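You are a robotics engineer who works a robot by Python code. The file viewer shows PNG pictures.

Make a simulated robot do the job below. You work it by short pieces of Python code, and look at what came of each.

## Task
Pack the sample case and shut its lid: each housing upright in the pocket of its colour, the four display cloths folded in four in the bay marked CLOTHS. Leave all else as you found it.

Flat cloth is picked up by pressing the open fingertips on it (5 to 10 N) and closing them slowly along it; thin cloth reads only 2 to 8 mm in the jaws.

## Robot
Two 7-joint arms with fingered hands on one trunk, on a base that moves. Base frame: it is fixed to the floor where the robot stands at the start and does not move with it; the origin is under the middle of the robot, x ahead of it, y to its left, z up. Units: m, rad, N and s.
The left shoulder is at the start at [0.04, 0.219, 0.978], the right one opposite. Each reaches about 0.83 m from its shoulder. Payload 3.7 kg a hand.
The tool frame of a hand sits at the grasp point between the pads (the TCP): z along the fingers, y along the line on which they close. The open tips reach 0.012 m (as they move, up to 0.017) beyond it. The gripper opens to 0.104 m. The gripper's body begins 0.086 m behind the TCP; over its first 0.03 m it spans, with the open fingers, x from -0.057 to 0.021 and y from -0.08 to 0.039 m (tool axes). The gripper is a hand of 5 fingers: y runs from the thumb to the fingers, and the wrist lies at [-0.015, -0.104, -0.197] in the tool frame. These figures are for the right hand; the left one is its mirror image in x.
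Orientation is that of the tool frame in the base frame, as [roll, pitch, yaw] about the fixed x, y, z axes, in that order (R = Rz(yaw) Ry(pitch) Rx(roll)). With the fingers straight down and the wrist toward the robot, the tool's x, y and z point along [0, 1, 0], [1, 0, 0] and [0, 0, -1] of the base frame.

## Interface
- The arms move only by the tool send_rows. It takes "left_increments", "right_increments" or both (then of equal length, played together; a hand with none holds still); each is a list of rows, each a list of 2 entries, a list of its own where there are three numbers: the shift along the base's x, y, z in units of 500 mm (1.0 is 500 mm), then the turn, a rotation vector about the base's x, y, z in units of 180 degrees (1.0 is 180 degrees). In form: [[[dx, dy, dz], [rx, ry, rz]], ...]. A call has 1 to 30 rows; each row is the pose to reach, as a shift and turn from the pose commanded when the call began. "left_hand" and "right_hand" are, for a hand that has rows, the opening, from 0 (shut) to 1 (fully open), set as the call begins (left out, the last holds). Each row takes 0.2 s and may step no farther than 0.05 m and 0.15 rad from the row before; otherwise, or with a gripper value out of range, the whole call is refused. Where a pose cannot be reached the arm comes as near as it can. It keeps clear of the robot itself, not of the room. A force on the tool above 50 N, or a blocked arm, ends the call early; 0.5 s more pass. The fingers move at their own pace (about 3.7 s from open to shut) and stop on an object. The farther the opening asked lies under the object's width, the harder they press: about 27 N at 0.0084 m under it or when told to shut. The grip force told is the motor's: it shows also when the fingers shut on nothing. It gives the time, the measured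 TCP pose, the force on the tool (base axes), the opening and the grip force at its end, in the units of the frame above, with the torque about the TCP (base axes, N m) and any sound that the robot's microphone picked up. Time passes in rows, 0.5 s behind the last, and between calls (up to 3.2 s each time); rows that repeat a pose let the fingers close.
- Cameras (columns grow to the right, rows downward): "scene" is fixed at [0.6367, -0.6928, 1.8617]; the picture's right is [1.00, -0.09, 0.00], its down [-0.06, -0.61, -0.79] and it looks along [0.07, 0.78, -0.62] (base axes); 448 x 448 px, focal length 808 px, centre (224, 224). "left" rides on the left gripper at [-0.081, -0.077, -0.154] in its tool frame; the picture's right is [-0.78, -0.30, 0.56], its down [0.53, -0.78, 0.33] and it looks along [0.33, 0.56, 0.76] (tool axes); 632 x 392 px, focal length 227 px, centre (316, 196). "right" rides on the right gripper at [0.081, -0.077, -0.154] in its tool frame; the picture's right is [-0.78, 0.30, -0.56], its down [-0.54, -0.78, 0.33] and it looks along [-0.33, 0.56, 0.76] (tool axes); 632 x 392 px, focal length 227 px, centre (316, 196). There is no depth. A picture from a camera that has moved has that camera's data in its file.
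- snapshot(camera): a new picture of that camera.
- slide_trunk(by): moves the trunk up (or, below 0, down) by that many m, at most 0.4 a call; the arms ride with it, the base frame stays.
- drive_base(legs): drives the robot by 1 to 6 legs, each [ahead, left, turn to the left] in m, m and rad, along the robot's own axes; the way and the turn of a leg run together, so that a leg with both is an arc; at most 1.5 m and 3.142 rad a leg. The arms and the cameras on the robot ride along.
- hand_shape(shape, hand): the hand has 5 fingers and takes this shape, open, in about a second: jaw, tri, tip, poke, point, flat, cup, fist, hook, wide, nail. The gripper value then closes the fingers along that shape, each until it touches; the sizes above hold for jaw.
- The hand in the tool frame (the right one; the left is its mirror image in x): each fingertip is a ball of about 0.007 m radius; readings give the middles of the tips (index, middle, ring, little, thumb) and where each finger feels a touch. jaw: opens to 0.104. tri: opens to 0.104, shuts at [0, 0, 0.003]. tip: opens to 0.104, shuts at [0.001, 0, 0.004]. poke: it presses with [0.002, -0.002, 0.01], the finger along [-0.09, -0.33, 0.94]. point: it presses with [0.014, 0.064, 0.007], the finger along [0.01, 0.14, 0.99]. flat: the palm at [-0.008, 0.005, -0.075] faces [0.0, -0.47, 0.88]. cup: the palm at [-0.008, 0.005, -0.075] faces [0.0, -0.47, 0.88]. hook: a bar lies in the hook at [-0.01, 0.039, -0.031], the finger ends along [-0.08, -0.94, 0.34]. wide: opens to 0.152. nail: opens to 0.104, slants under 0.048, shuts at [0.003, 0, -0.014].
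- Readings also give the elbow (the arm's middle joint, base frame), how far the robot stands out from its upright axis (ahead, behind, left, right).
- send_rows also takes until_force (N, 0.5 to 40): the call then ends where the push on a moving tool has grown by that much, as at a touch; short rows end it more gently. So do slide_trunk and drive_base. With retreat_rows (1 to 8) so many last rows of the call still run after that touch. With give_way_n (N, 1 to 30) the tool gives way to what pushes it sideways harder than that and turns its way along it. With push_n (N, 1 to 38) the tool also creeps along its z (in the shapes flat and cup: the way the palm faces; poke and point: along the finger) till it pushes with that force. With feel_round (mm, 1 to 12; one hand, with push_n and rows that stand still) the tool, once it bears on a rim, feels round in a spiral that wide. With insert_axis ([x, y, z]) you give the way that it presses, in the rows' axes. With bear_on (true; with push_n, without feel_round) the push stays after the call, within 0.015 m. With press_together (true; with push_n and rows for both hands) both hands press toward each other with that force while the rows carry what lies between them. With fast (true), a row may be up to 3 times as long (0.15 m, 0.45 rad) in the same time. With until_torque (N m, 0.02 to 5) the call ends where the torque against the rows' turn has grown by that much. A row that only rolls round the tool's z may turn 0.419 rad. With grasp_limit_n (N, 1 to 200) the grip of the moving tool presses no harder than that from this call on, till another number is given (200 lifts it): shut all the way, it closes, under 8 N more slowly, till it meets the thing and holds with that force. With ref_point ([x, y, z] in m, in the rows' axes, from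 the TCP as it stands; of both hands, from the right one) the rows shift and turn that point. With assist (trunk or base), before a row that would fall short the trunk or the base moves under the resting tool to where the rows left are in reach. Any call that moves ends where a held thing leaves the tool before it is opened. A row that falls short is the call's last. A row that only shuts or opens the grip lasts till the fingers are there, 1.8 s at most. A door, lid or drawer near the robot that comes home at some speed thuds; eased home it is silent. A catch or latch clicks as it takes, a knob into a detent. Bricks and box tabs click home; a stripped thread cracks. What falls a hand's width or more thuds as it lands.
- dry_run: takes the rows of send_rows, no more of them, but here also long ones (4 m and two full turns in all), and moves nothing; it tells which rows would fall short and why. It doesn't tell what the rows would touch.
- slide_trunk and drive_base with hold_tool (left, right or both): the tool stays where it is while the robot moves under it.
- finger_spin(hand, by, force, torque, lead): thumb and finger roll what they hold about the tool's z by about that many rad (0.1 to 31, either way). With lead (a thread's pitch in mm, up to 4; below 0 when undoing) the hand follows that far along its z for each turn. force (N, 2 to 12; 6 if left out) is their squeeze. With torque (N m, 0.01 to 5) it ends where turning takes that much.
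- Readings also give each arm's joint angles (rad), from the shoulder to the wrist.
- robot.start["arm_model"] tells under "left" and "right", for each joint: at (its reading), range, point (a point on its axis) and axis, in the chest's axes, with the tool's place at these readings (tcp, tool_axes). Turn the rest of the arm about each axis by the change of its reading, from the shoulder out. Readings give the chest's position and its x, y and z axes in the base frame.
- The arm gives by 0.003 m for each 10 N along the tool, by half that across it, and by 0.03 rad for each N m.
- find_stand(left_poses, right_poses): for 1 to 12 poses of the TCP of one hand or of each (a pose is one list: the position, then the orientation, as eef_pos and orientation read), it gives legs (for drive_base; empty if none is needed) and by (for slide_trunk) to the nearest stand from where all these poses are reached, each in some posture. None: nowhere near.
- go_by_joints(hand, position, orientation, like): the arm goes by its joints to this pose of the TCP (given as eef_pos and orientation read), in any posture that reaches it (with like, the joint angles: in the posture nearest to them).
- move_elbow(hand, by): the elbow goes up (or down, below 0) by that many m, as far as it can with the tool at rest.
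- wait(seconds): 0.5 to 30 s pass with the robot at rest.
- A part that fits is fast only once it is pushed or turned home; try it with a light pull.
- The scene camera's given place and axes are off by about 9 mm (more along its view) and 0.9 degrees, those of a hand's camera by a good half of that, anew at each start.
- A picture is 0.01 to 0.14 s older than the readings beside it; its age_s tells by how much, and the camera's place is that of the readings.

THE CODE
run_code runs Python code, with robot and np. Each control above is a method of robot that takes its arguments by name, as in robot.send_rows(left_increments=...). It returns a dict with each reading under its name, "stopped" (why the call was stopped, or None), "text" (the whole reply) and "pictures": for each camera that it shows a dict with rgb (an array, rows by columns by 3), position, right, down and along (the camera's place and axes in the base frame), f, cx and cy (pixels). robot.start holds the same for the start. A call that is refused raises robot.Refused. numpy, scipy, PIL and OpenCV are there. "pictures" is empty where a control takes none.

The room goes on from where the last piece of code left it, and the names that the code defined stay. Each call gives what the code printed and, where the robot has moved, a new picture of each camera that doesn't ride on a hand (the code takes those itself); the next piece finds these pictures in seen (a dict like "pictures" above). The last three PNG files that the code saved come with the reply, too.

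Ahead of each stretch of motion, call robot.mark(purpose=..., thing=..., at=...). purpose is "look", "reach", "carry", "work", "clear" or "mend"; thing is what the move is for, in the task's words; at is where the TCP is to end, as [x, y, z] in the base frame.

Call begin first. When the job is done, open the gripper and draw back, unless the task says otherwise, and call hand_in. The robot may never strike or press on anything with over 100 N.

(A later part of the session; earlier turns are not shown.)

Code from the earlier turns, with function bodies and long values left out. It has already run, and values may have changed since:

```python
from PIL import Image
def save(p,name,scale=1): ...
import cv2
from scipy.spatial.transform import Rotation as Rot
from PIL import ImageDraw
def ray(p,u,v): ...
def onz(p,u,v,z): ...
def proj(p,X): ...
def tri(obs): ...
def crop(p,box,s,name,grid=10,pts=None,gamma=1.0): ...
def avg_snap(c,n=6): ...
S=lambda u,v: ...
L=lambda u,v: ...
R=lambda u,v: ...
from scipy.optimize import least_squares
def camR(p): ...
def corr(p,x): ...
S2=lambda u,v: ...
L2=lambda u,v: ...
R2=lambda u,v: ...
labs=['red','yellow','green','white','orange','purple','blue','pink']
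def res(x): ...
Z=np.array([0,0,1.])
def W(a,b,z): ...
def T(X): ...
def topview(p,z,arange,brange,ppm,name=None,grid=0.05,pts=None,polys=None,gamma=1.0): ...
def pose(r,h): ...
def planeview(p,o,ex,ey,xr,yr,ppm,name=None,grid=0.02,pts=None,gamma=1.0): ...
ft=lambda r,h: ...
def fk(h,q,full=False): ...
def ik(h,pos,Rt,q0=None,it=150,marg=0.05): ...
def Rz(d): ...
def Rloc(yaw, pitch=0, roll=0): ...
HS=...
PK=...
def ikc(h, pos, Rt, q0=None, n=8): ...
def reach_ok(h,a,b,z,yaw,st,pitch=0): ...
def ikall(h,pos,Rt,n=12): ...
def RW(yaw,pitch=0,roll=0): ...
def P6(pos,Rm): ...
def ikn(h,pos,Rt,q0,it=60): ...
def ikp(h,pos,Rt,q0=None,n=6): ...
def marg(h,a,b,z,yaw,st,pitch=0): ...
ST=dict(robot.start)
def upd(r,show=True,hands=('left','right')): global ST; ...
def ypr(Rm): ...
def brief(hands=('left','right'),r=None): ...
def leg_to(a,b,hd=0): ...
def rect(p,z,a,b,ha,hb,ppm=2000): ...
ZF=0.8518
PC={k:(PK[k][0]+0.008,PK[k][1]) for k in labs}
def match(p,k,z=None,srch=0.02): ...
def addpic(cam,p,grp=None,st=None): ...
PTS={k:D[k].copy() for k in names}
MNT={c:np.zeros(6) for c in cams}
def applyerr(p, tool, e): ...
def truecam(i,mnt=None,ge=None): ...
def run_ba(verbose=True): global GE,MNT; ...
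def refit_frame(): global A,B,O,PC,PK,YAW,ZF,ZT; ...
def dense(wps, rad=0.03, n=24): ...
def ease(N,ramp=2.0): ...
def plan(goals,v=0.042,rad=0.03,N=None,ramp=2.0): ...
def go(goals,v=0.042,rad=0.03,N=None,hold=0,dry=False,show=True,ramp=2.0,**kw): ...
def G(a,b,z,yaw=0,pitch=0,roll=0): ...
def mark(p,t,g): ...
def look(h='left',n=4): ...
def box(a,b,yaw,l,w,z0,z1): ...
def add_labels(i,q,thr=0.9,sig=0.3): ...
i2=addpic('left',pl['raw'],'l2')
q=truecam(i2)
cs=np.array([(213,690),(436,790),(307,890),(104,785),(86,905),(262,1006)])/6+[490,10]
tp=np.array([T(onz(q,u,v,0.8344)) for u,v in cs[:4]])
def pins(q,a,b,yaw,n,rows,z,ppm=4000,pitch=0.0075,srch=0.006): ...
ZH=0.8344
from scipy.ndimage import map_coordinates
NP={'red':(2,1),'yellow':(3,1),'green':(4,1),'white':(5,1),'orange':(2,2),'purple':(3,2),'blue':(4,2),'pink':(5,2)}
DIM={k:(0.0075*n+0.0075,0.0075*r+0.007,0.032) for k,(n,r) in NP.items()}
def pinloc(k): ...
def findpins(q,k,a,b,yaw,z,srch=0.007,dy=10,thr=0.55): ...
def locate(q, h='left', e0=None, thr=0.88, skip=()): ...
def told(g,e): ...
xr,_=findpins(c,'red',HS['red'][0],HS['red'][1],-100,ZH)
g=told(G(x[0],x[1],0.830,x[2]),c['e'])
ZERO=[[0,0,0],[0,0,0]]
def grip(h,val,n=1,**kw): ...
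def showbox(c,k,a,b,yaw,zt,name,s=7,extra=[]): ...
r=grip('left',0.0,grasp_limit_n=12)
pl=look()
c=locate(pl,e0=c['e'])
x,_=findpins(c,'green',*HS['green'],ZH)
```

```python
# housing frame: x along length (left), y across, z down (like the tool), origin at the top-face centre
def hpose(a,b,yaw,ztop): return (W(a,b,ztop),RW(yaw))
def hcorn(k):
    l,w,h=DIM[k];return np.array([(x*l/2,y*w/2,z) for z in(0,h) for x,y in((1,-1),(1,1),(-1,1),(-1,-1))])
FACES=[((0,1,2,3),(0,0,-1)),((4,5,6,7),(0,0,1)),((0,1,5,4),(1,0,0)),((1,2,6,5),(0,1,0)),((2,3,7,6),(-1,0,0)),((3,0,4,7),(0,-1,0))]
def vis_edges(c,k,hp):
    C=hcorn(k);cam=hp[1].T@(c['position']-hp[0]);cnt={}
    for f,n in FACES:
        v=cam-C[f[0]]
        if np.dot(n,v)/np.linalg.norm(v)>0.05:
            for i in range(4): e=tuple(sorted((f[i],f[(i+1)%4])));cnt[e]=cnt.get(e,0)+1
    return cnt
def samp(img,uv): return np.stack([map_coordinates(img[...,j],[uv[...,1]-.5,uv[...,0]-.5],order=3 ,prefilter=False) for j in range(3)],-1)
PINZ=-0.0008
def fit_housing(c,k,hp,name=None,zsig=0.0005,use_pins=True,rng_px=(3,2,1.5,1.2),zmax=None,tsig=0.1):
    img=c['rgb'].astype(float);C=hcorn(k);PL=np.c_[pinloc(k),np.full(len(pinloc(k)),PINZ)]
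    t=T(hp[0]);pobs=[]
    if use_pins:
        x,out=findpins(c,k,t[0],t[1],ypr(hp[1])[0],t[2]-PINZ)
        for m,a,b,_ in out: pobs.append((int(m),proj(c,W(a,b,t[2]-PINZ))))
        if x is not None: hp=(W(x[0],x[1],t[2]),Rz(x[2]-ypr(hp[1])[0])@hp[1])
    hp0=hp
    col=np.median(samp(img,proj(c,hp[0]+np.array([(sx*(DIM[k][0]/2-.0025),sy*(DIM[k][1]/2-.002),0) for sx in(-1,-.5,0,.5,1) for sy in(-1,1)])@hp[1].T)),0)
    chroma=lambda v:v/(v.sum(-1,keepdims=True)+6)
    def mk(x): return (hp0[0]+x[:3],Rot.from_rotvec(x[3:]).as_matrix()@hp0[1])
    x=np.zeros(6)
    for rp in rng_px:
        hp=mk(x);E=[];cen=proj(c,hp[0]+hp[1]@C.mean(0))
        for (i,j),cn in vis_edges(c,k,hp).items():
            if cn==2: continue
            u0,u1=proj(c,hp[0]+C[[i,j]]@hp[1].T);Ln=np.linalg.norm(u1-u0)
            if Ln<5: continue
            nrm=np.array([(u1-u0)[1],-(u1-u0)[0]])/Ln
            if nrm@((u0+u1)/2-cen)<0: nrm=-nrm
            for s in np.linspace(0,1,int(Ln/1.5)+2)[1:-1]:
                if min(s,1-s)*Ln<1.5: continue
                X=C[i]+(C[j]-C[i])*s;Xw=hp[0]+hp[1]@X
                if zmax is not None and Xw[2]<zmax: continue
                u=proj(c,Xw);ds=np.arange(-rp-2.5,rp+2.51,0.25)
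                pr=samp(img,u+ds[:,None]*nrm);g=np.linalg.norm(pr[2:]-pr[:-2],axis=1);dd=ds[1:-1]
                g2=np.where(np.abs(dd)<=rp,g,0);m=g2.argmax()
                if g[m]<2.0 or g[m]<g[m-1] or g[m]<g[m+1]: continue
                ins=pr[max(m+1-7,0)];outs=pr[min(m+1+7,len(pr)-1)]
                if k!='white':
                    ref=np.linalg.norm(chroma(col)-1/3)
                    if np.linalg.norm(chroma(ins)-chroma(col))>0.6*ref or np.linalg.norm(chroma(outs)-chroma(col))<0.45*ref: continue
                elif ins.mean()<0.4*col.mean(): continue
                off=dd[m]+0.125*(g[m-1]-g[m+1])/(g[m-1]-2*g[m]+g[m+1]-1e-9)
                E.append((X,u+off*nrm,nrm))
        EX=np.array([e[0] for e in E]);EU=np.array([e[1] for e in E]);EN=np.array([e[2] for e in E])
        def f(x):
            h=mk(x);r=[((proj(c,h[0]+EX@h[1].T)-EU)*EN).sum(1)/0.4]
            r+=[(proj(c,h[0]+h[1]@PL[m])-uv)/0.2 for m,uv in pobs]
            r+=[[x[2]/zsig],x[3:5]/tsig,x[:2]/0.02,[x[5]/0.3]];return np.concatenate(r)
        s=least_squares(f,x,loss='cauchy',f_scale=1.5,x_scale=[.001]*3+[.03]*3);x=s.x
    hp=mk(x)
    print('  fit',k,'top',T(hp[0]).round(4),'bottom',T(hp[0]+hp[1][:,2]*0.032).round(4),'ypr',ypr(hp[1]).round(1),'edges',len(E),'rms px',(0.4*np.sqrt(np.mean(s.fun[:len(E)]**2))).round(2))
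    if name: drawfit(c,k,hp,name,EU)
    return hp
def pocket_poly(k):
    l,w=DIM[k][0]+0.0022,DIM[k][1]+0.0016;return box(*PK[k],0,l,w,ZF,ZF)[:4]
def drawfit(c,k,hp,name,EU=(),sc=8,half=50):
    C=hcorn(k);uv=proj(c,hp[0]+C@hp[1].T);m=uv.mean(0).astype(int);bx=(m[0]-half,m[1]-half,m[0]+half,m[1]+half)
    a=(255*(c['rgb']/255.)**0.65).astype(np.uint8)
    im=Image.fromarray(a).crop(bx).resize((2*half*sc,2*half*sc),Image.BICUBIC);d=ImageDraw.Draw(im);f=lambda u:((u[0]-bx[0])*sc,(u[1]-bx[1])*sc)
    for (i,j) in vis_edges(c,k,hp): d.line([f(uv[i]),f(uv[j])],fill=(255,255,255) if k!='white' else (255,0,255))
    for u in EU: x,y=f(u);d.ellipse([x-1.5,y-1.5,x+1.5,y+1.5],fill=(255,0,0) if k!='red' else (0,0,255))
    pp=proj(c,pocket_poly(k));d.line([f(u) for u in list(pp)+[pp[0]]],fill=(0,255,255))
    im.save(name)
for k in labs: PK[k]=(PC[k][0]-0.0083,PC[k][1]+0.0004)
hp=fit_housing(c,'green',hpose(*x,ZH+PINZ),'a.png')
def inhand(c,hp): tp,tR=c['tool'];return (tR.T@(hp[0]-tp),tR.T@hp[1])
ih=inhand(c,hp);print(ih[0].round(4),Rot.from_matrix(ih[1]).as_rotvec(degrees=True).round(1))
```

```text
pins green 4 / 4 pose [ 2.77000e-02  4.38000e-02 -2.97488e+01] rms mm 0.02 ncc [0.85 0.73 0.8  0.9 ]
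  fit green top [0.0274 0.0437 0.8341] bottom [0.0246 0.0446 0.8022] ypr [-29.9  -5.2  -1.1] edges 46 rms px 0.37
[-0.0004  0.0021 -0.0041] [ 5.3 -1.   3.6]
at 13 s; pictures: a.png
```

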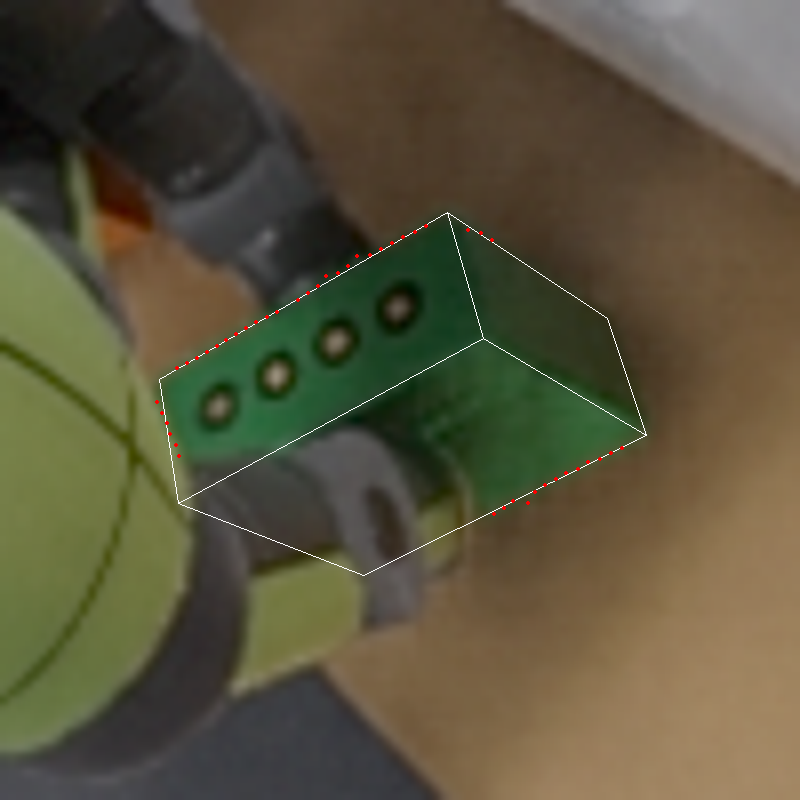

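```python
def tool_for(k,ih,zb,yaw=0,da=0,db=0):
    hpos,hR=hpose(PK[k][0]+da,PK[k][1]+db,yaw,zb+0.032)
    tR=hR@ih[1].T;return (hpos-tR@ih[0],tR)
def up(g,dz): return (g[0]+Z*dz,g[1])
def atz(g,z): return (np.r_[g[0][:2],z],g[1])
g=told(tool_for('green',ih,ZF+0.005),c['e'])
mark('carry','green housing',g)
r=go({'left':[atz(pose(ST,'left'),0.925),atz(g,0.915),g]},v=0.035,rad=[0.03,0.02])
pl=look();c=locate(pl,e0=c['e'],skip=['green'])
def fromhand(c,ih): tp,tR=c['tool'];return (tp+tR@ih[0],tR@ih[1])
hp=fit_housing(c,'green',fromhand(c,ih),'a.png');ih2=inhand(c,hp);print(ih2[0].round(4),Rot.from_matrix(ih2[1]).as_rotvec(degrees=True).round(1),PK['green'])
save(c,'b.png',2)
```

```text
t=15.9 stopped=None base [-0.4777 -0.3409] -0.34 chest z 1.0972
  left [ 0.1519 -0.0545  0.8838] [3.1 5.3 1.1] F [-0.3, -0.1, 0.0] gap 0.011 grip 12.1 tip q [ 1.86  0.83 -2.1   1.53  1.13 -0.78  1.03] elb [-0.21  0.1   1.15]
    left_touch : [[-0.0017, 0.0079, 0.0032], None, None, None, [-0.001, -0.0086, 0.0029]]
    left joints allow a turn about the tool's z of : [1.571, -1.92]
  located with ['yellow', 'white', 'purple', 'blue', 'pink'] e [ 1.8 -0.1  0.2 -1.6  2.5 -0.9] res 0.31 true tool [ 0.1517 -0.0527  0.8836] [3.1 5.4 1.2]
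  pins green 4 / 4 pose [ 0.1535 -0.0537  0.1915] rms mm 0.05 ncc [0.77 0.78 0.66 0.83]
  fit green top [ 0.1517 -0.0554  0.8905] bottom [ 0.1525 -0.056   0.8585] ypr [-0.3  1.5 -1. ] edges 60 rms px 0.4
[-0.0025  0.0005 -0.007 ] [ 3.9 -2.5  3.4] (np.float64(0.15238194041953496), np.float64(-0.054110084997716225))
at 16 s; pictures: scene, a.png, b.png
```

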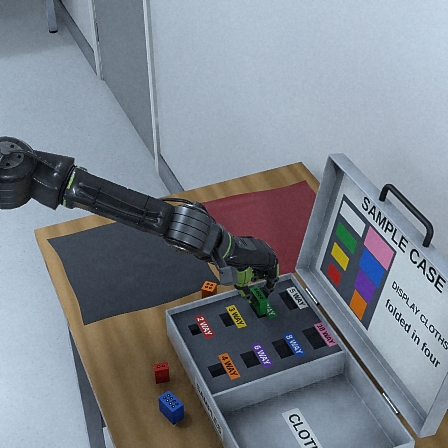

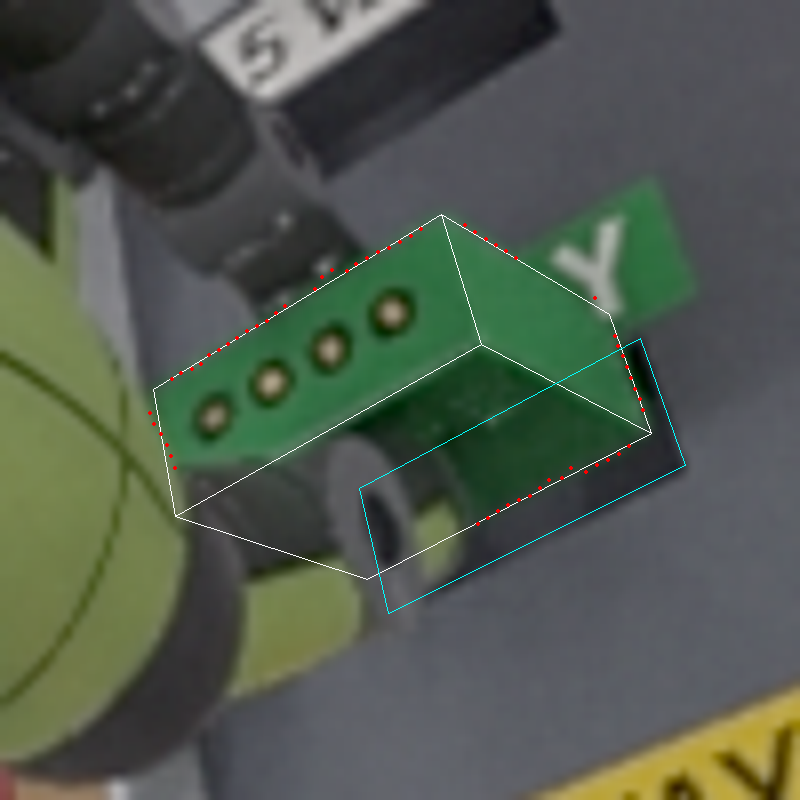

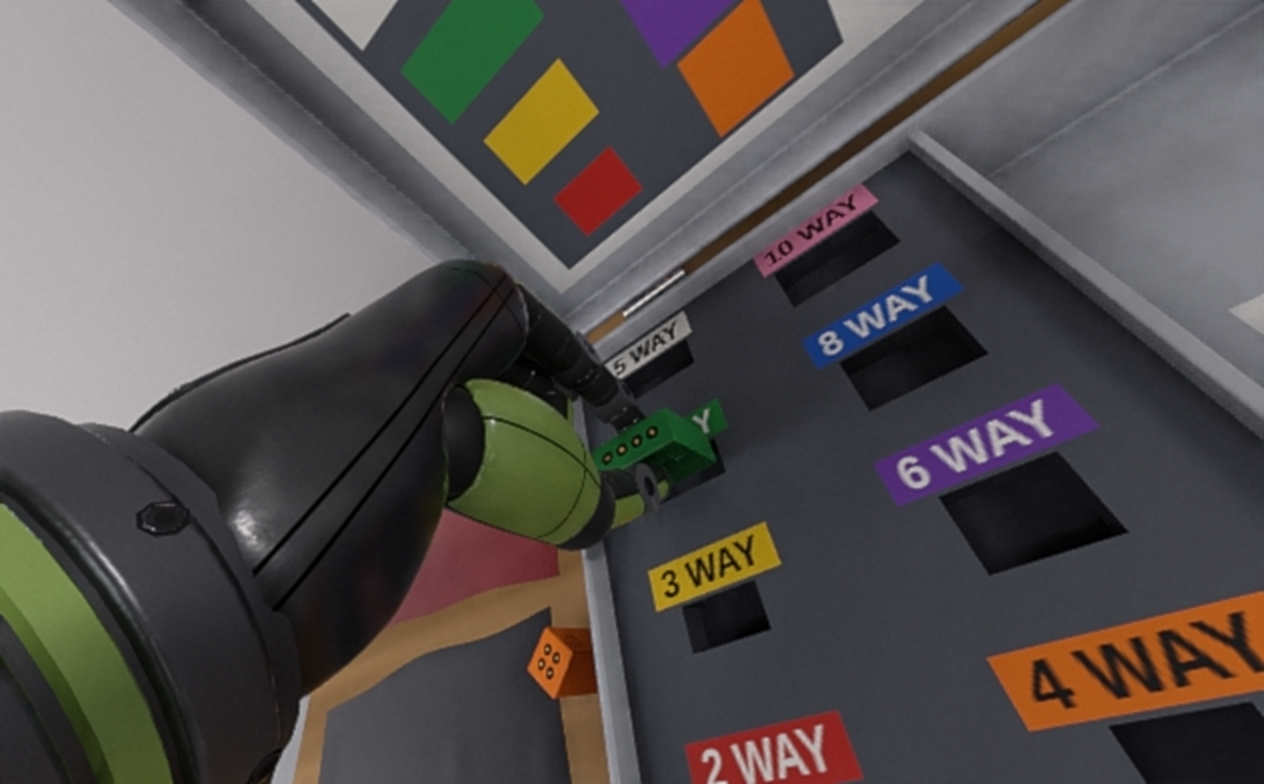

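```python
def fit_housing(c,k,hp,name=None,zsig=0.0003,use_pins=True,rng_px=(3,2,1.5,1.2),zmax=None,tsig=0.1,quiet=False):
    img=c['rgb'].astype(float);C=hcorn(k);PL=np.c_[pinloc(k),np.full(len(pinloc(k)),PINZ)]
    t=T(hp[0]);pobs=[]
    if use_pins:
        x,out=findpins(c,k,t[0],t[1],ypr(hp[1])[0],t[2]-PINZ)
        for m,a,b,_ in out: pobs.append((int(m),proj(c,W(a,b,t[2]-PINZ))))
        if x is not None: hp=(W(x[0],x[1],t[2]),Rz(x[2]-ypr(hp[1])[0])@hp[1])
    hp0=hp
    col=np.median(samp(img,proj(c,hp[0]+np.array([(sx*(DIM[k][0]/2-.0025),sy*(DIM[k][1]/2-.002),0) for sx in(-1,-.5,0,.5,1) for sy in(-1,1)])@hp[1].T)),0)
    chroma=lambda v:v/(v.sum(-1,keepdims=True)+6)
    def mk(x): return (hp0[0]+x[:3],Rot.from_rotvec(x[3:6]).as_matrix()@hp0[1])
    x=np.zeros(7)
    rob=lambda r,s=1.2:np.sign(r)*s*np.sqrt(np.log1p((r/s)**2))
    for rp in rng_px:
        hp=mk(x);E=[];cen=proj(c,hp[0]+hp[1]@C.mean(0))
        for (i,j),cn in vis_edges(c,k,hp).items():
            if cn==2: continue
            u0,u1=proj(c,hp[0]+C[[i,j]]@hp[1].T);Ln=np.linalg.norm(u1-u0)
            if Ln<5: continue
            nrm=np.array([(u1-u0)[1],-(u1-u0)[0]])/Ln
            if nrm@((u0+u1)/2-cen)<0: nrm=-nrm
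            for s in np.linspace(0,1,int(Ln/1.5)+2)[1:-1]:
                if min(s,1-s)*Ln<1.5: continue
                X=C[i]+(C[j]-C[i])*s;Xw=hp[0]+hp[1]@X
                if zmax is not None and Xw[2]<zmax: continue
                u=proj(c,Xw);ds=np.arange(-rp-2.5,rp+2.51,0.25)
                pr=samp(img,u+ds[:,None]*nrm);g=np.linalg.norm(pr[2:]-pr[:-2],axis=1);dd=ds[1:-1]
                g2=np.where(np.abs(dd)<=rp,g,0);m=g2.argmax()
                if g[m]<1.5 or g[m]<g[m-1] or g[m]<g[m+1]: continue
                ins=pr[max(m+1-7,0)];outs=pr[min(m+1+7,len(pr)-1)]
                if k!='white':
                    ref=np.linalg.norm(chroma(col)-1/3)
                    if np.linalg.norm(chroma(ins)-chroma(col))>0.65*ref or np.linalg.norm(chroma(outs)-chroma(col))<0.45*ref: continue
                elif ins.mean()<0.4*col.mean(): continue
                off=dd[m]+0.125*(g[m-1]-g[m+1])/(g[m-1]-2*g[m]+g[m+1]-1e-9)
                E.append((X,u+off*nrm,nrm))
        EX=np.array([e[0] for e in E]);EU=np.array([e[1] for e in E]);EN=np.array([e[2] for e in E])
        def f(x):
            h=mk(x);r=[0.5*rob((((proj(c,h[0]+EX@h[1].T)-EU)*EN).sum(1)+x[6])/0.4)]
            r+=[rob((proj(c,h[0]+h[1]@PL[m])-uv)/0.15) for m,uv in pobs]
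            r+=[[x[2]/zsig],x[3:5]/tsig,x[:2]/0.02,[x[5]/0.3],[x[6]/0.3]];return np.concatenate(r)
        s=least_squares(f,x,x_scale=[.001]*3+[.03]*3+[.5]);x=s.x
    hp=mk(x)
    print('  fit',k,'top',T(hp[0]).round(4),'bottom',T(hp[0]+hp[1][:,2]*0.032).round(4),'ypr',ypr(hp[1]).round(1),'edges',len(E),'rms px',(0.8*np.sqrt(np.mean(s.fun[:len(E)]**2))).round(2),'bias',x[6].round(2))
    if name: drawfit(c,k,hp,name,EU)
    return hp
q=truecam(i2)
fit_housing(q,'red',hpose(*xr,ZH+PINZ),'b.png',zsig=0.005)
fit_housing(q,'green',hpose(*HS['green'],ZH+PINZ),zsig=0.005)
for zs in (0.005,0.0002):
    hp=fit_housing(c,'green',fromhand(c,ih),'a.png',zsig=zs);ih2=inhand(c,hp);print(ih2[0].round(4),Rot.from_matrix(ih2[1]).as_rotvec(degrees=True).round(1))
topview(c,ZF,(0.06,0.25),(-0.2,0.0),5000,'c.png',grid=0.01,gamma=0.7,polys=[T(pocket_poly(k)) for k in labs])
```

```text
pins red 2 / 2 pose [-4.56000e-02 -9.59000e-02 -9.98273e+01] rms mm 0.0 ncc [0.93 0.94]
  fit red top [-0.046  -0.0947  0.8357] bottom [-0.0463 -0.0945  0.8037] ypr [-100.    -0.3   -0.6] edges 93 rms px 0.2 bias 0.28
  pins green 4 / 4 pose [ 2.52000e-02  4.48000e-02 -2.63839e+01] rms mm 0.05 ncc [0.88 0.88 0.89 0.86]
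  fit green top [0.025  0.0448 0.834 ] bottom [0.0248 0.045  0.802 ] ypr [-26.2  -0.5   0.3] edges 51 rms px 0.1 bias 0.16
  pins green 4 / 4 pose [ 0.1535 -0.0537  0.1915] rms mm 0.05 ncc [0.77 0.78 0.66 0.83]
  fit green top [ 0.1518 -0.0553  0.8903] bottom [ 0.1527 -0.0559  0.8583] ypr [-0.5  1.5 -1.1] edges 59 rms px 0.28 bias 0.06
[-0.0024  0.0006 -0.0068] [ 3.9 -2.5  3.6]
  pins green 4 / 4 pose [ 0.1535 -0.0537  0.1915] rms mm 0.05 ncc [0.77 0.78 0.66 0.83]
  fit green top [ 0.1534 -0.0539  0.8879] bottom [ 0.154  -0.0546  0.8559] ypr [-0.2  1.  -1.2] edges 57 rms px 0.28 bias 0.25
[-0.0011  0.0021 -0.0042] [ 4.4 -2.7  3.3]
at 16 s; pictures: b.png, a.png, c.png
```

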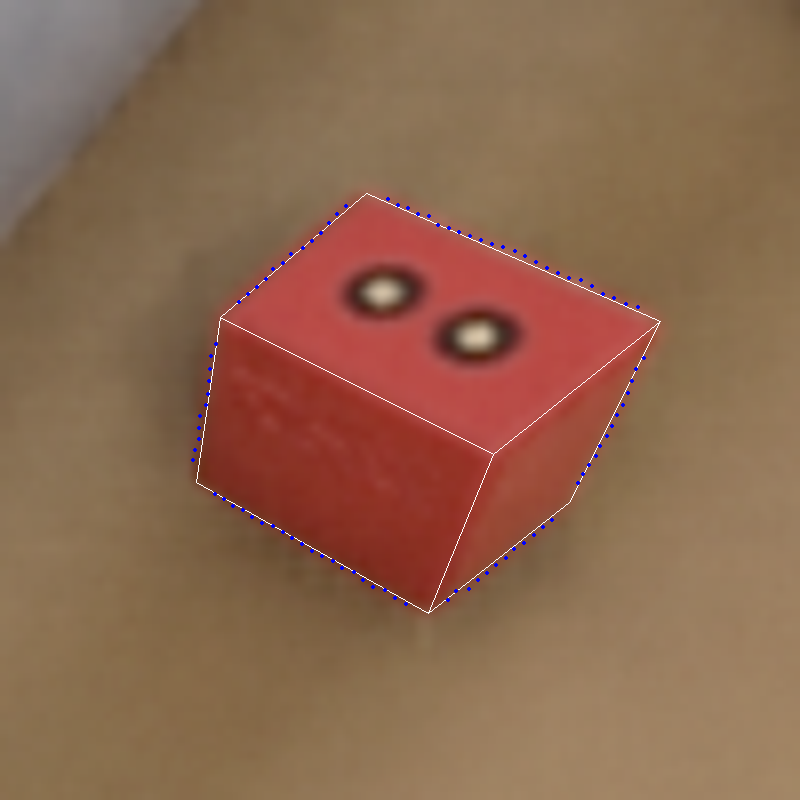

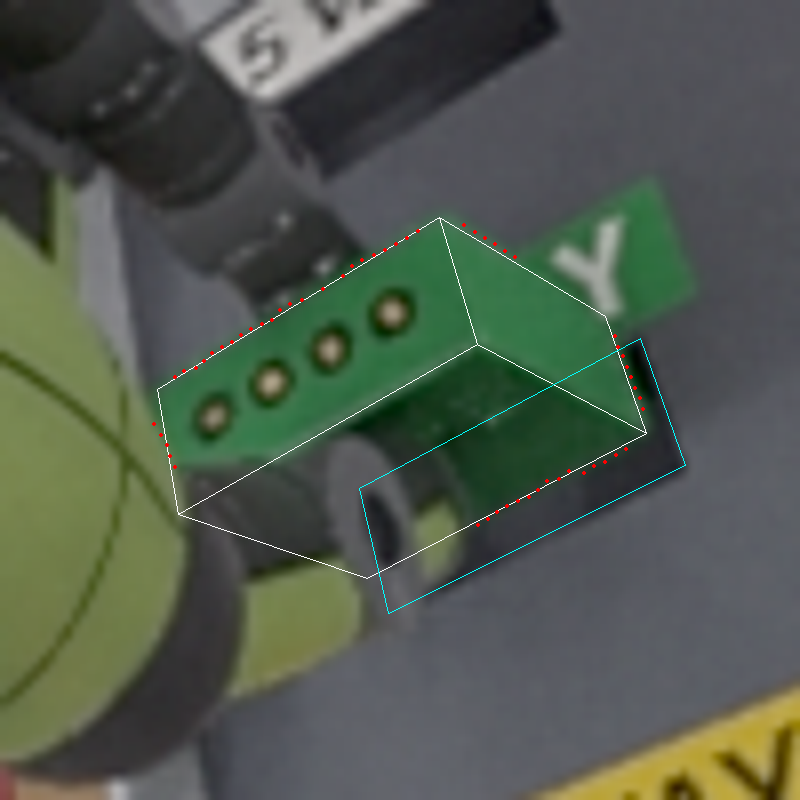

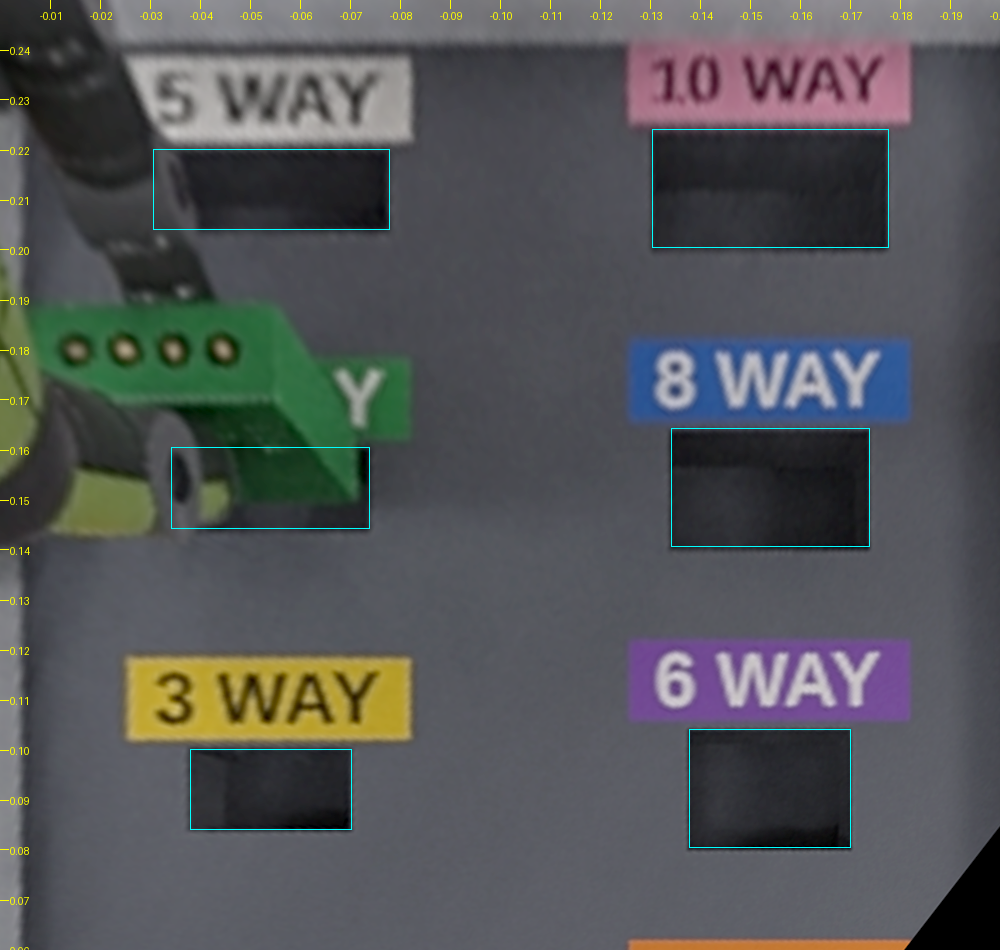

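```python
hp=fit_housing(c,'green',fromhand(c,ih),zsig=0.0006);ih=inhand(c,hp)
def insert(k,ih,c,yaw=0,f=4,over=0.003,da=0,db=0):
    g1=told(tool_for(k,ih,ZF+0.0025,yaw,da,db),c['e']);g2=told(tool_for(k,ih,ZF-0.014-over,yaw,da,db),c['e'])
    p0,R0=pose(ST,'left')
    pts=[g1,up(g1,-0.001)]+[(g1[0]+(g2[0]-g1[0])*t,g2[1]) for t in (0.25,0.5,0.7,0.85,1,1)]
    rows=[[((p-p0)/0.5).tolist(),(Rot.from_matrix(Rm@R0.T).as_rotvec()/np.pi).tolist()] for p,Rm in pts]
    mark('carry',k+' housing',g2)
    r=upd(robot.send_rows(left_increments=rows,until_force=f),hands=['left'])
    print('  sunk below foam: %.4f'%(g1[0][2]-0.0025-ST['left_eef_pos'][2]))
    return r
r=insert('green',ih,c)
pl=look();c=locate(pl,e0=c['e'],skip=['green'])
hp=fit_housing(c,'green',fromhand(c,ih),'a.png',zmax=ZF+0.001,zsig=0.001)
```

```text
pins green 4 / 4 pose [ 0.1535 -0.0537  0.1915] rms mm 0.05 ncc [0.77 0.78 0.66 0.83]
  fit green top [ 0.1531 -0.0542  0.8884] bottom [ 0.1537 -0.0548  0.8564] ypr [-0.2  1.1 -1.1] edges 57 rms px 0.28 bias 0.21
t=17.4 stopped=stopped in row 5 (left hand): the force on the tool changed by as much as was asked; the commanded pose now lies on the row's line, as far along as the tool got base [-0.4777 -0.3409] -0.34 chest z 1.0972
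  left [ 0.1517 -0.054   0.8778] [3.5 4.5 2.1] F [-0.6, 0.0, 1.2] gap 0.0112 grip 12.0 tip q [ 1.85  0.81 -2.1   1.52  1.12 -0.8   1.03] elb [-0.21  0.09  1.15]
    left_touch : [[-0.0023, 0.0071, 0.0037], None, None, None, [-0.0015, -0.0081, 0.0029]]
    left joints allow a turn about the tool's z of : [1.571, -1.92]
    stopped in row 5 (left hand) : the force on the tool changed by as much as was asked; the commanded pose now lies on the row's line, as far along as the tool got
  sunk below foam: -0.0003
  located with ['yellow', 'white', 'purple', 'blue', 'pink'] e [ 1.9  0.   0.2 -2.4  3.5 -1.1] res 0.21 true tool [ 0.1516 -0.0522  0.8777] [3.5 4.6 2.3]
  pins green 4 / 4 pose [ 0.152  -0.0544  7.5722] rms mm 0.04 ncc [0.76 0.75 0.72 0.71]
  fit green top [ 0.1516 -0.0549  0.8832] bottom [ 0.1545 -0.0555  0.8513] ypr [ 6.6  5.1 -1.6] edges 45 rms px 0.3 bias 0.05
at 17 s; pictures: scene, a.png
```

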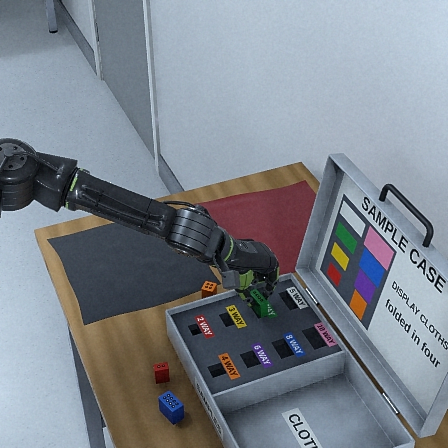

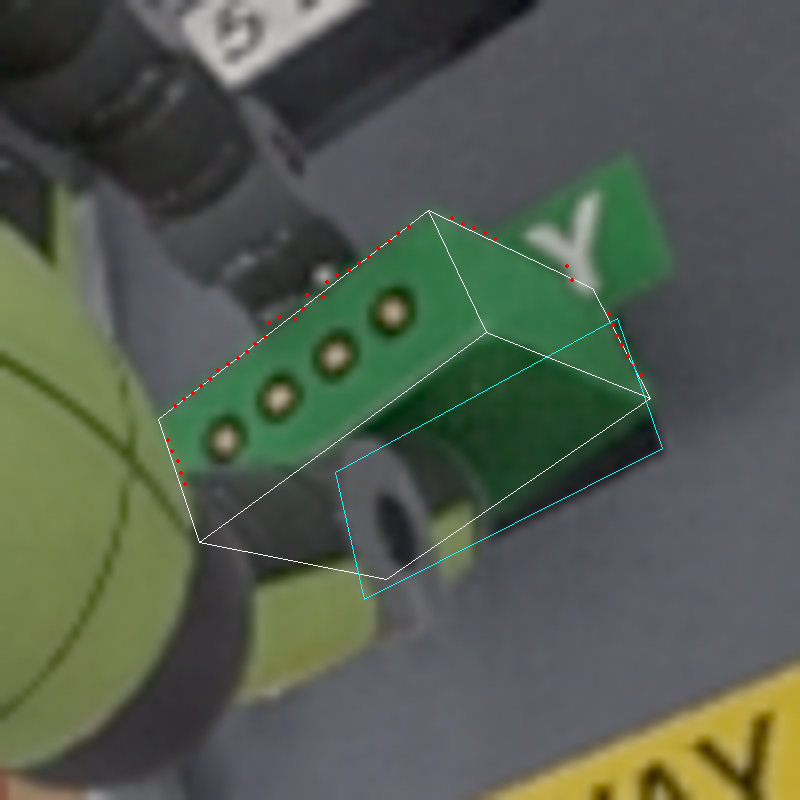

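```python
pl=look(n=10);c=locate(pl,e0=c['e'],skip=['green'])
topview(c,ZF,(0.13,0.19),(-0.09,-0.01),12000,'a.png',grid=0.005,gamma=0.5,polys=[T(pocket_poly('green'))])
s=corr(avg_snap('scene',10),MNT['scene'])
drawfit(s,'green',hp,'b.png',sc=18,half=24)
print(ST['left_fingertips'],ST['left_wrist_torque'])
pr=look('right');save(pr,'c.png',2)
```

```text
located with ['yellow', 'white', 'purple', 'blue', 'pink'] e [ 1.8 -0.   0.2 -2.9  4.1 -1.1] res 0.19 true tool [ 0.1516 -0.0522  0.8777] [3.5 4.7 2.4]
[[-0.0013, 0.012, 0.0037], [0.0088, -0.0018, -0.0581], [0.0249, -0.0048, -0.066], [0.0374, -0.0066, -0.0705], [-0.0032, -0.0127, 0.0027]] [-0.03, -0.04, -0.02]
at 17 s; pictures: a.png, b.png, c.png
```

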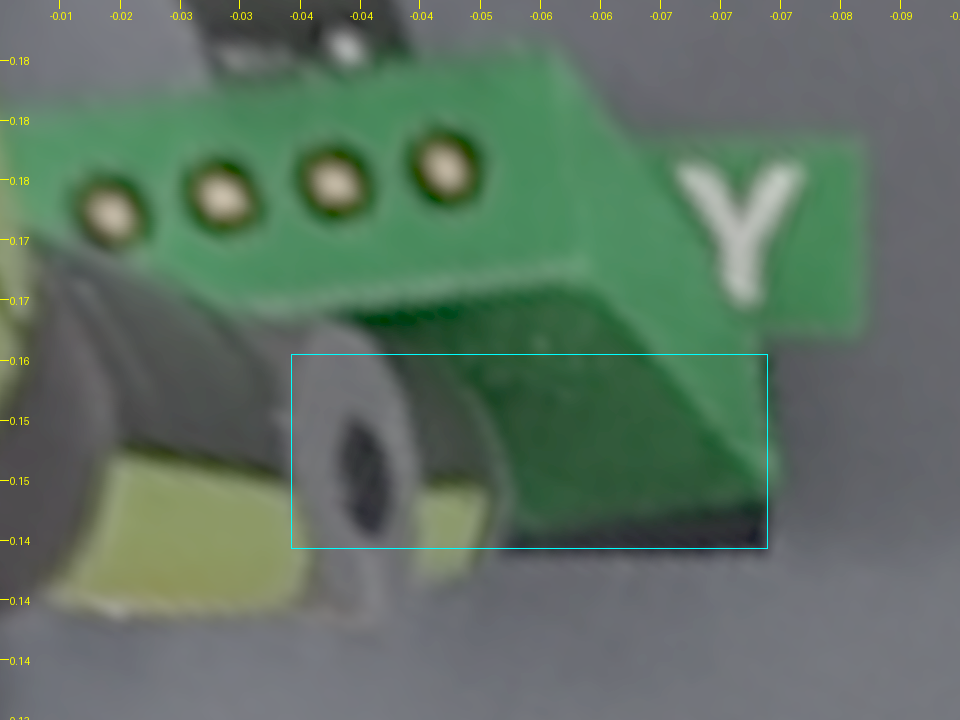

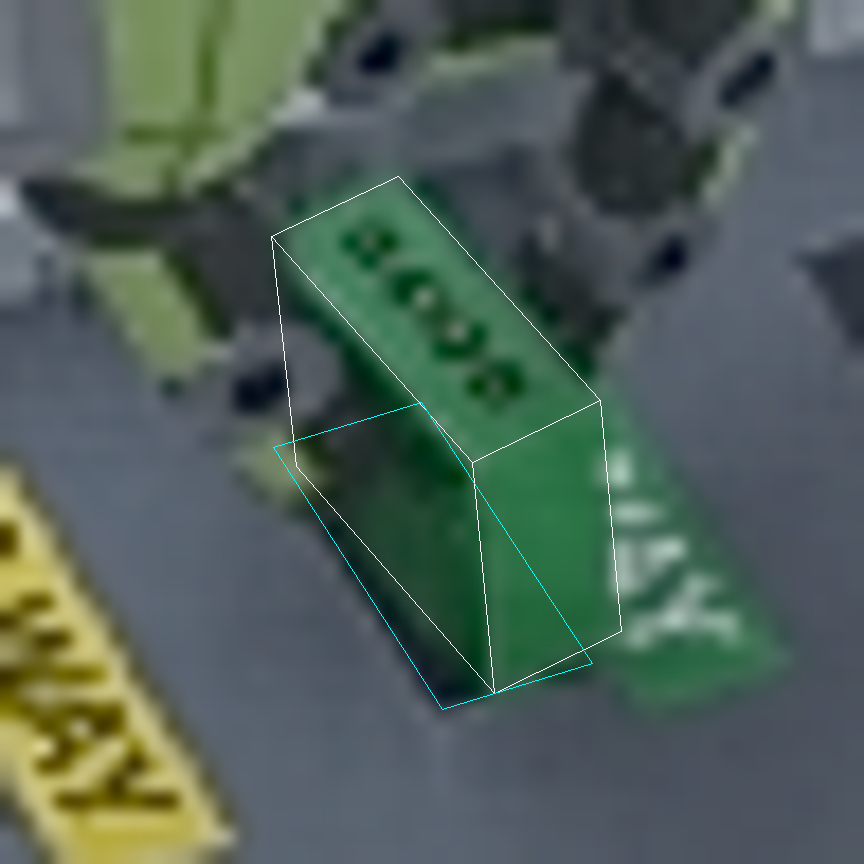

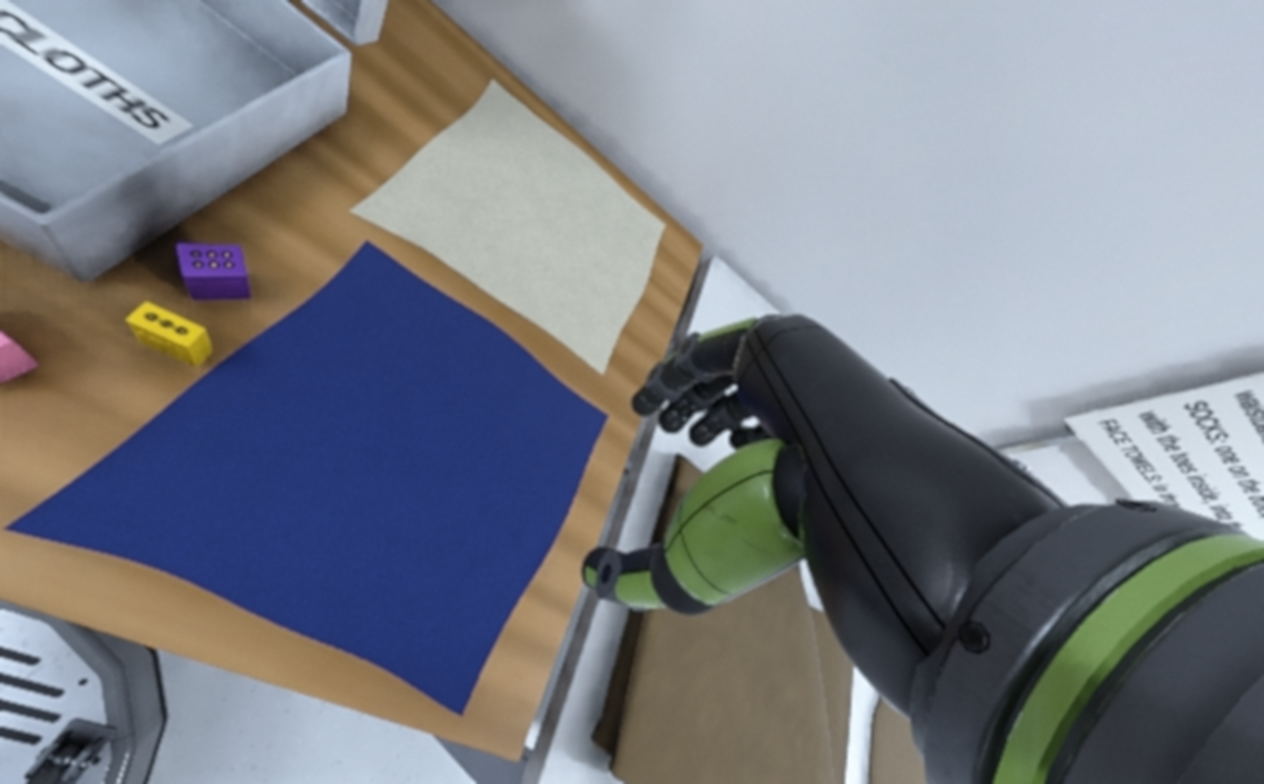

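```python
ih=inhand(c,hp)
g=told(tool_for('green',ih,ZF+0.006),c['e'])
mark('mend','green housing',g)
r=go({'left':[up(pose(ST,'left'),0.004),g]},N=4,rad=0.002)
print('goal',T(g[0]).round(4),ypr(g[1]).round(1),ST['left_fingertips'][0],ST['left_fingertips'][4])
pl=look(n=8);c=locate(pl,e0=c['e'],skip=['green'])
hp=fit_housing(c,'green',fromhand(c,ih),'a.png',zsig=0.0008);ih2=inhand(c,hp);print(ih[0].round(4),ih2[0].round(4),Rot.from_matrix(ih2[1]).as_rotvec(degrees=True).round(1))
```

```text
t=19.1 stopped=None base [-0.4777 -0.3409] -0.34 chest z 1.0972
  left [ 0.1512 -0.053   0.8816] [-2.9 -0.9  3.6] F [-0.2, -0.1, 0.0] gap 0.0106 grip 12.1 tip q [ 1.85  0.78 -2.08  1.42  1.35 -0.82  0.72] elb [-0.2   0.09  1.15]
    left_touch : [[-0.0015, 0.0078, 0.0042], None, None, None, [-0.0007, -0.0083, 0.0025]]
    left joints allow a turn about the tool's z of : [1.222, -1.92]
goal [ 0.1521 -0.0531  0.8828] [-3.1 -0.7  3.5] [-0.0013, 0.012, 0.0037] [-0.0022, -0.013, 0.0029]
  located with ['yellow', 'purple', 'blue', 'pink'] e [ 1.8 -0.1  0.2 -2.4  4.2 -1.3] res 0.07 true tool [ 0.1511 -0.0512  0.8815] [-2.8 -0.8  3.9]
  pins green 4 / 4 pose [ 0.1517 -0.0538 -3.4339] rms mm 0.12 ncc [0.87 0.84 0.87 0.75]
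  fit green top [ 0.1515 -0.0539  0.8871] bottom [ 0.1488 -0.053   0.8553] ypr [-2.3 -4.9  1.4] edges 64 rms px 0.26 bias 0.22
[-0.0025  0.0003 -0.0056] [-0.0023  0.0004 -0.0058] [ 4.2 -2.5 -0.3]
at 19 s; pictures: scene, a.png
```

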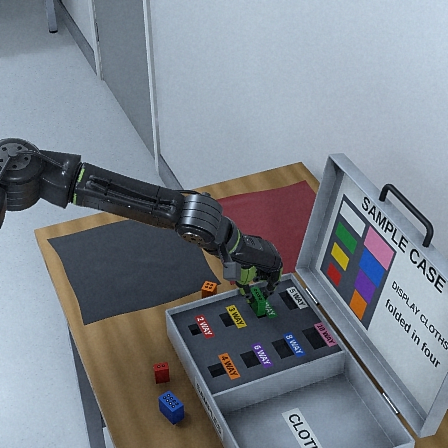

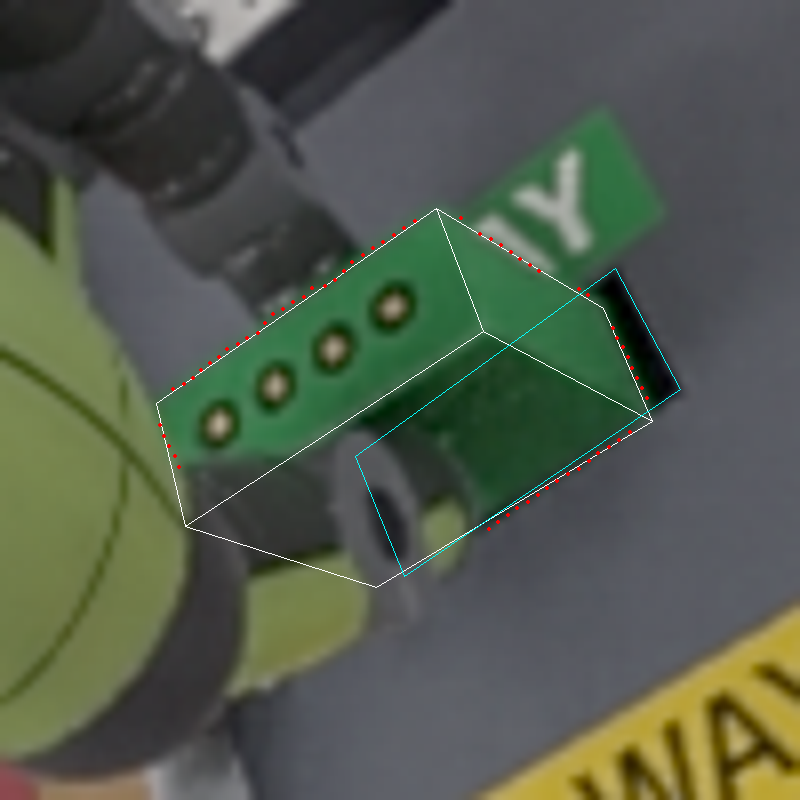

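```python
def edge_off(img,u,nrm,rp=1.8,minG=1.5):
    ds=np.arange(-rp-1,rp+1.01,0.25);pr=samp(img,u+ds[:,None]*nrm);g=np.linalg.norm(pr[2:]-pr[:-2],axis=1);dd=ds[1:-1]
    m=np.where(np.abs(dd)<=rp,g,0).argmax()
    if g[m]<minG or g[m]<g[m-1] or g[m]<g[m+1]: return None
    return dd[m]+0.125*(g[m-1]-g[m+1])/(g[m-1]-2*g[m]+g[m+1]-1e-9)
def pocket_meas(c,k):
    img=c['rgb'].astype(float);l,w=DIM[k][0]+0.0022,DIM[k][1]+0.0016;a,b=PK[k];o={}
    for nm,(p0,d,n) in dict(near=((a-w/2,b),(0,l),(-1,0)),far=((a+w/2,b),(0,l),(1,0)),left=((a,b+l/2),(w,0),(0,1)),right=((a,b-l/2),(w,0),(0,-1))).items():
        v=[]
        for s in np.linspace(-.35,.35,15):
            X=np.array(p0)+s*np.array(d);u=proj(c,W(*X,ZF));u2=proj(c,W(*(X+0.001*np.array(n)),ZF));sc=np.linalg.norm(u2-u)
            e=edge_off(img,u,(u2-u)/sc,rp=1.2)
            if e is not None: v.append(e/sc)
        o[nm]=round(np.median(v),2) if v else None
    return o
for k in ('yellow','purple','blue','pink'): print(k,pocket_meas(c,k))
# resting red: sizes with upright pose
q=truecam(i2);img=q['rgb'].astype(float)
for k,x0 in (('red',xr),('green',HS['green'])):
    x,out=findpins(q,k,*x0,ZH);hp_=hpose(*x,ZH+PINZ);C=hcorn(k);cen=proj(q,hp_[0]+hp_[1]@C.mean(0));E=[]
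    for (i,j),cn in vis_edges(q,k,hp_).items():
        u0,u1=proj(q,hp_[0]+C[[i,j]]@hp_[1].T);Ln=np.linalg.norm(u1-u0);nrm=np.array([(u1-u0)[1],-(u1-u0)[0]])/Ln
        if nrm@((u0+u1)/2-cen)<0: nrm=-nrm
        v=[edge_off(img,u0+(u1-u0)*s,nrm) for s in np.linspace(.15,.85,12)];v=[e for e in v if e is not None]
        print(k,(C[i]*1000).round(1),(C[j]*1000).round(1),'sil' if cn==1 else 'int','off px',np.round(np.median(v),2) if v else None,len(v))
crop(q,(495,120,575,190),12,'b.png',gamma=0.7)
```

```text
yellow {'near': np.float64(0.16), 'far': np.float64(0.47), 'left': np.float64(0.43), 'right': np.float64(0.09)}
purple {'near': np.float64(0.35), 'far': np.float64(0.22), 'left': np.float64(0.46), 'right': np.float64(0.05)}
blue {'near': np.float64(0.81), 'far': np.float64(-0.14), 'left': np.float64(0.41), 'right': np.float64(-0.01)}
pink {'near': np.float64(0.77), 'far': np.float64(1.05), 'left': np.float64(0.41), 'right': np.float64(-0.17)}
  pins red 2 / 2 pose [-4.56000e-02 -9.59000e-02 -9.98273e+01] rms mm 0.0 ncc [0.93 0.94]
red [11.2 -7.2  0. ] [11.2  7.2  0. ] sil off px 0.21 12
red [11.2  7.2  0. ] [-11.2   7.2   0. ] sil off px 0.53 12
red [-11.2   7.2   0. ] [-11.2  -7.2   0. ] int off px 0.59 12
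red [11.2 -7.2  0. ] [-11.2  -7.2   0. ] int off px -0.56 12
red [-11.2  -7.2   0. ] [-11.2  -7.2  32. ] int off px 1.61 6
red [-11.2   7.2  32. ] [-11.2  -7.2  32. ] sil off px 1.2 12
red [-11.2   7.2   0. ] [-11.2   7.2  32. ] sil off px 0.9 12
red [11.2 -7.2  0. ] [11.2 -7.2 32. ] sil off px 0.59 12
red [11.2 -7.2 32. ] [-11.2  -7.2  32. ] sil off px 0.72 12
  pins green 4 / 4 pose [ 2.52000e-02  4.48000e-02 -2.63839e+01] rms mm 0.05 ncc [0.88 0.88 0.89 0.86]
green [18.8 -7.2  0. ] [18.8  7.2  0. ] sil off px 0.32 11
green [18.8  7.2  0. ] [-18.8   7.2   0. ] sil off px 0.2 12
green [-18.8   7.2   0. ] [-18.8  -7.2   0. ] int off px 0.24 12
green [18.8 -7.2  0. ] [-18.8  -7.2   0. ] int off px -0.03 12
green [-18.8  -7.2   0. ] [-18.8  -7.2  32. ] int off px 0.06 12
green [-18.8   7.2  32. ] [-18.8  -7.2  32. ] sil off px 0.66 12
green [-18.8   7.2   0. ] [-18.8   7.2  32. ] sil off px 0.36 12
green [18.8 -7.2  0. ] [18.8 -7.2 32. ] sil off px 0.07 4
green [18.8 -7.2 32. ] [-18.8  -7.2  32. ] sil off px 0.41 12
at 19 s; pictures: b.png
```

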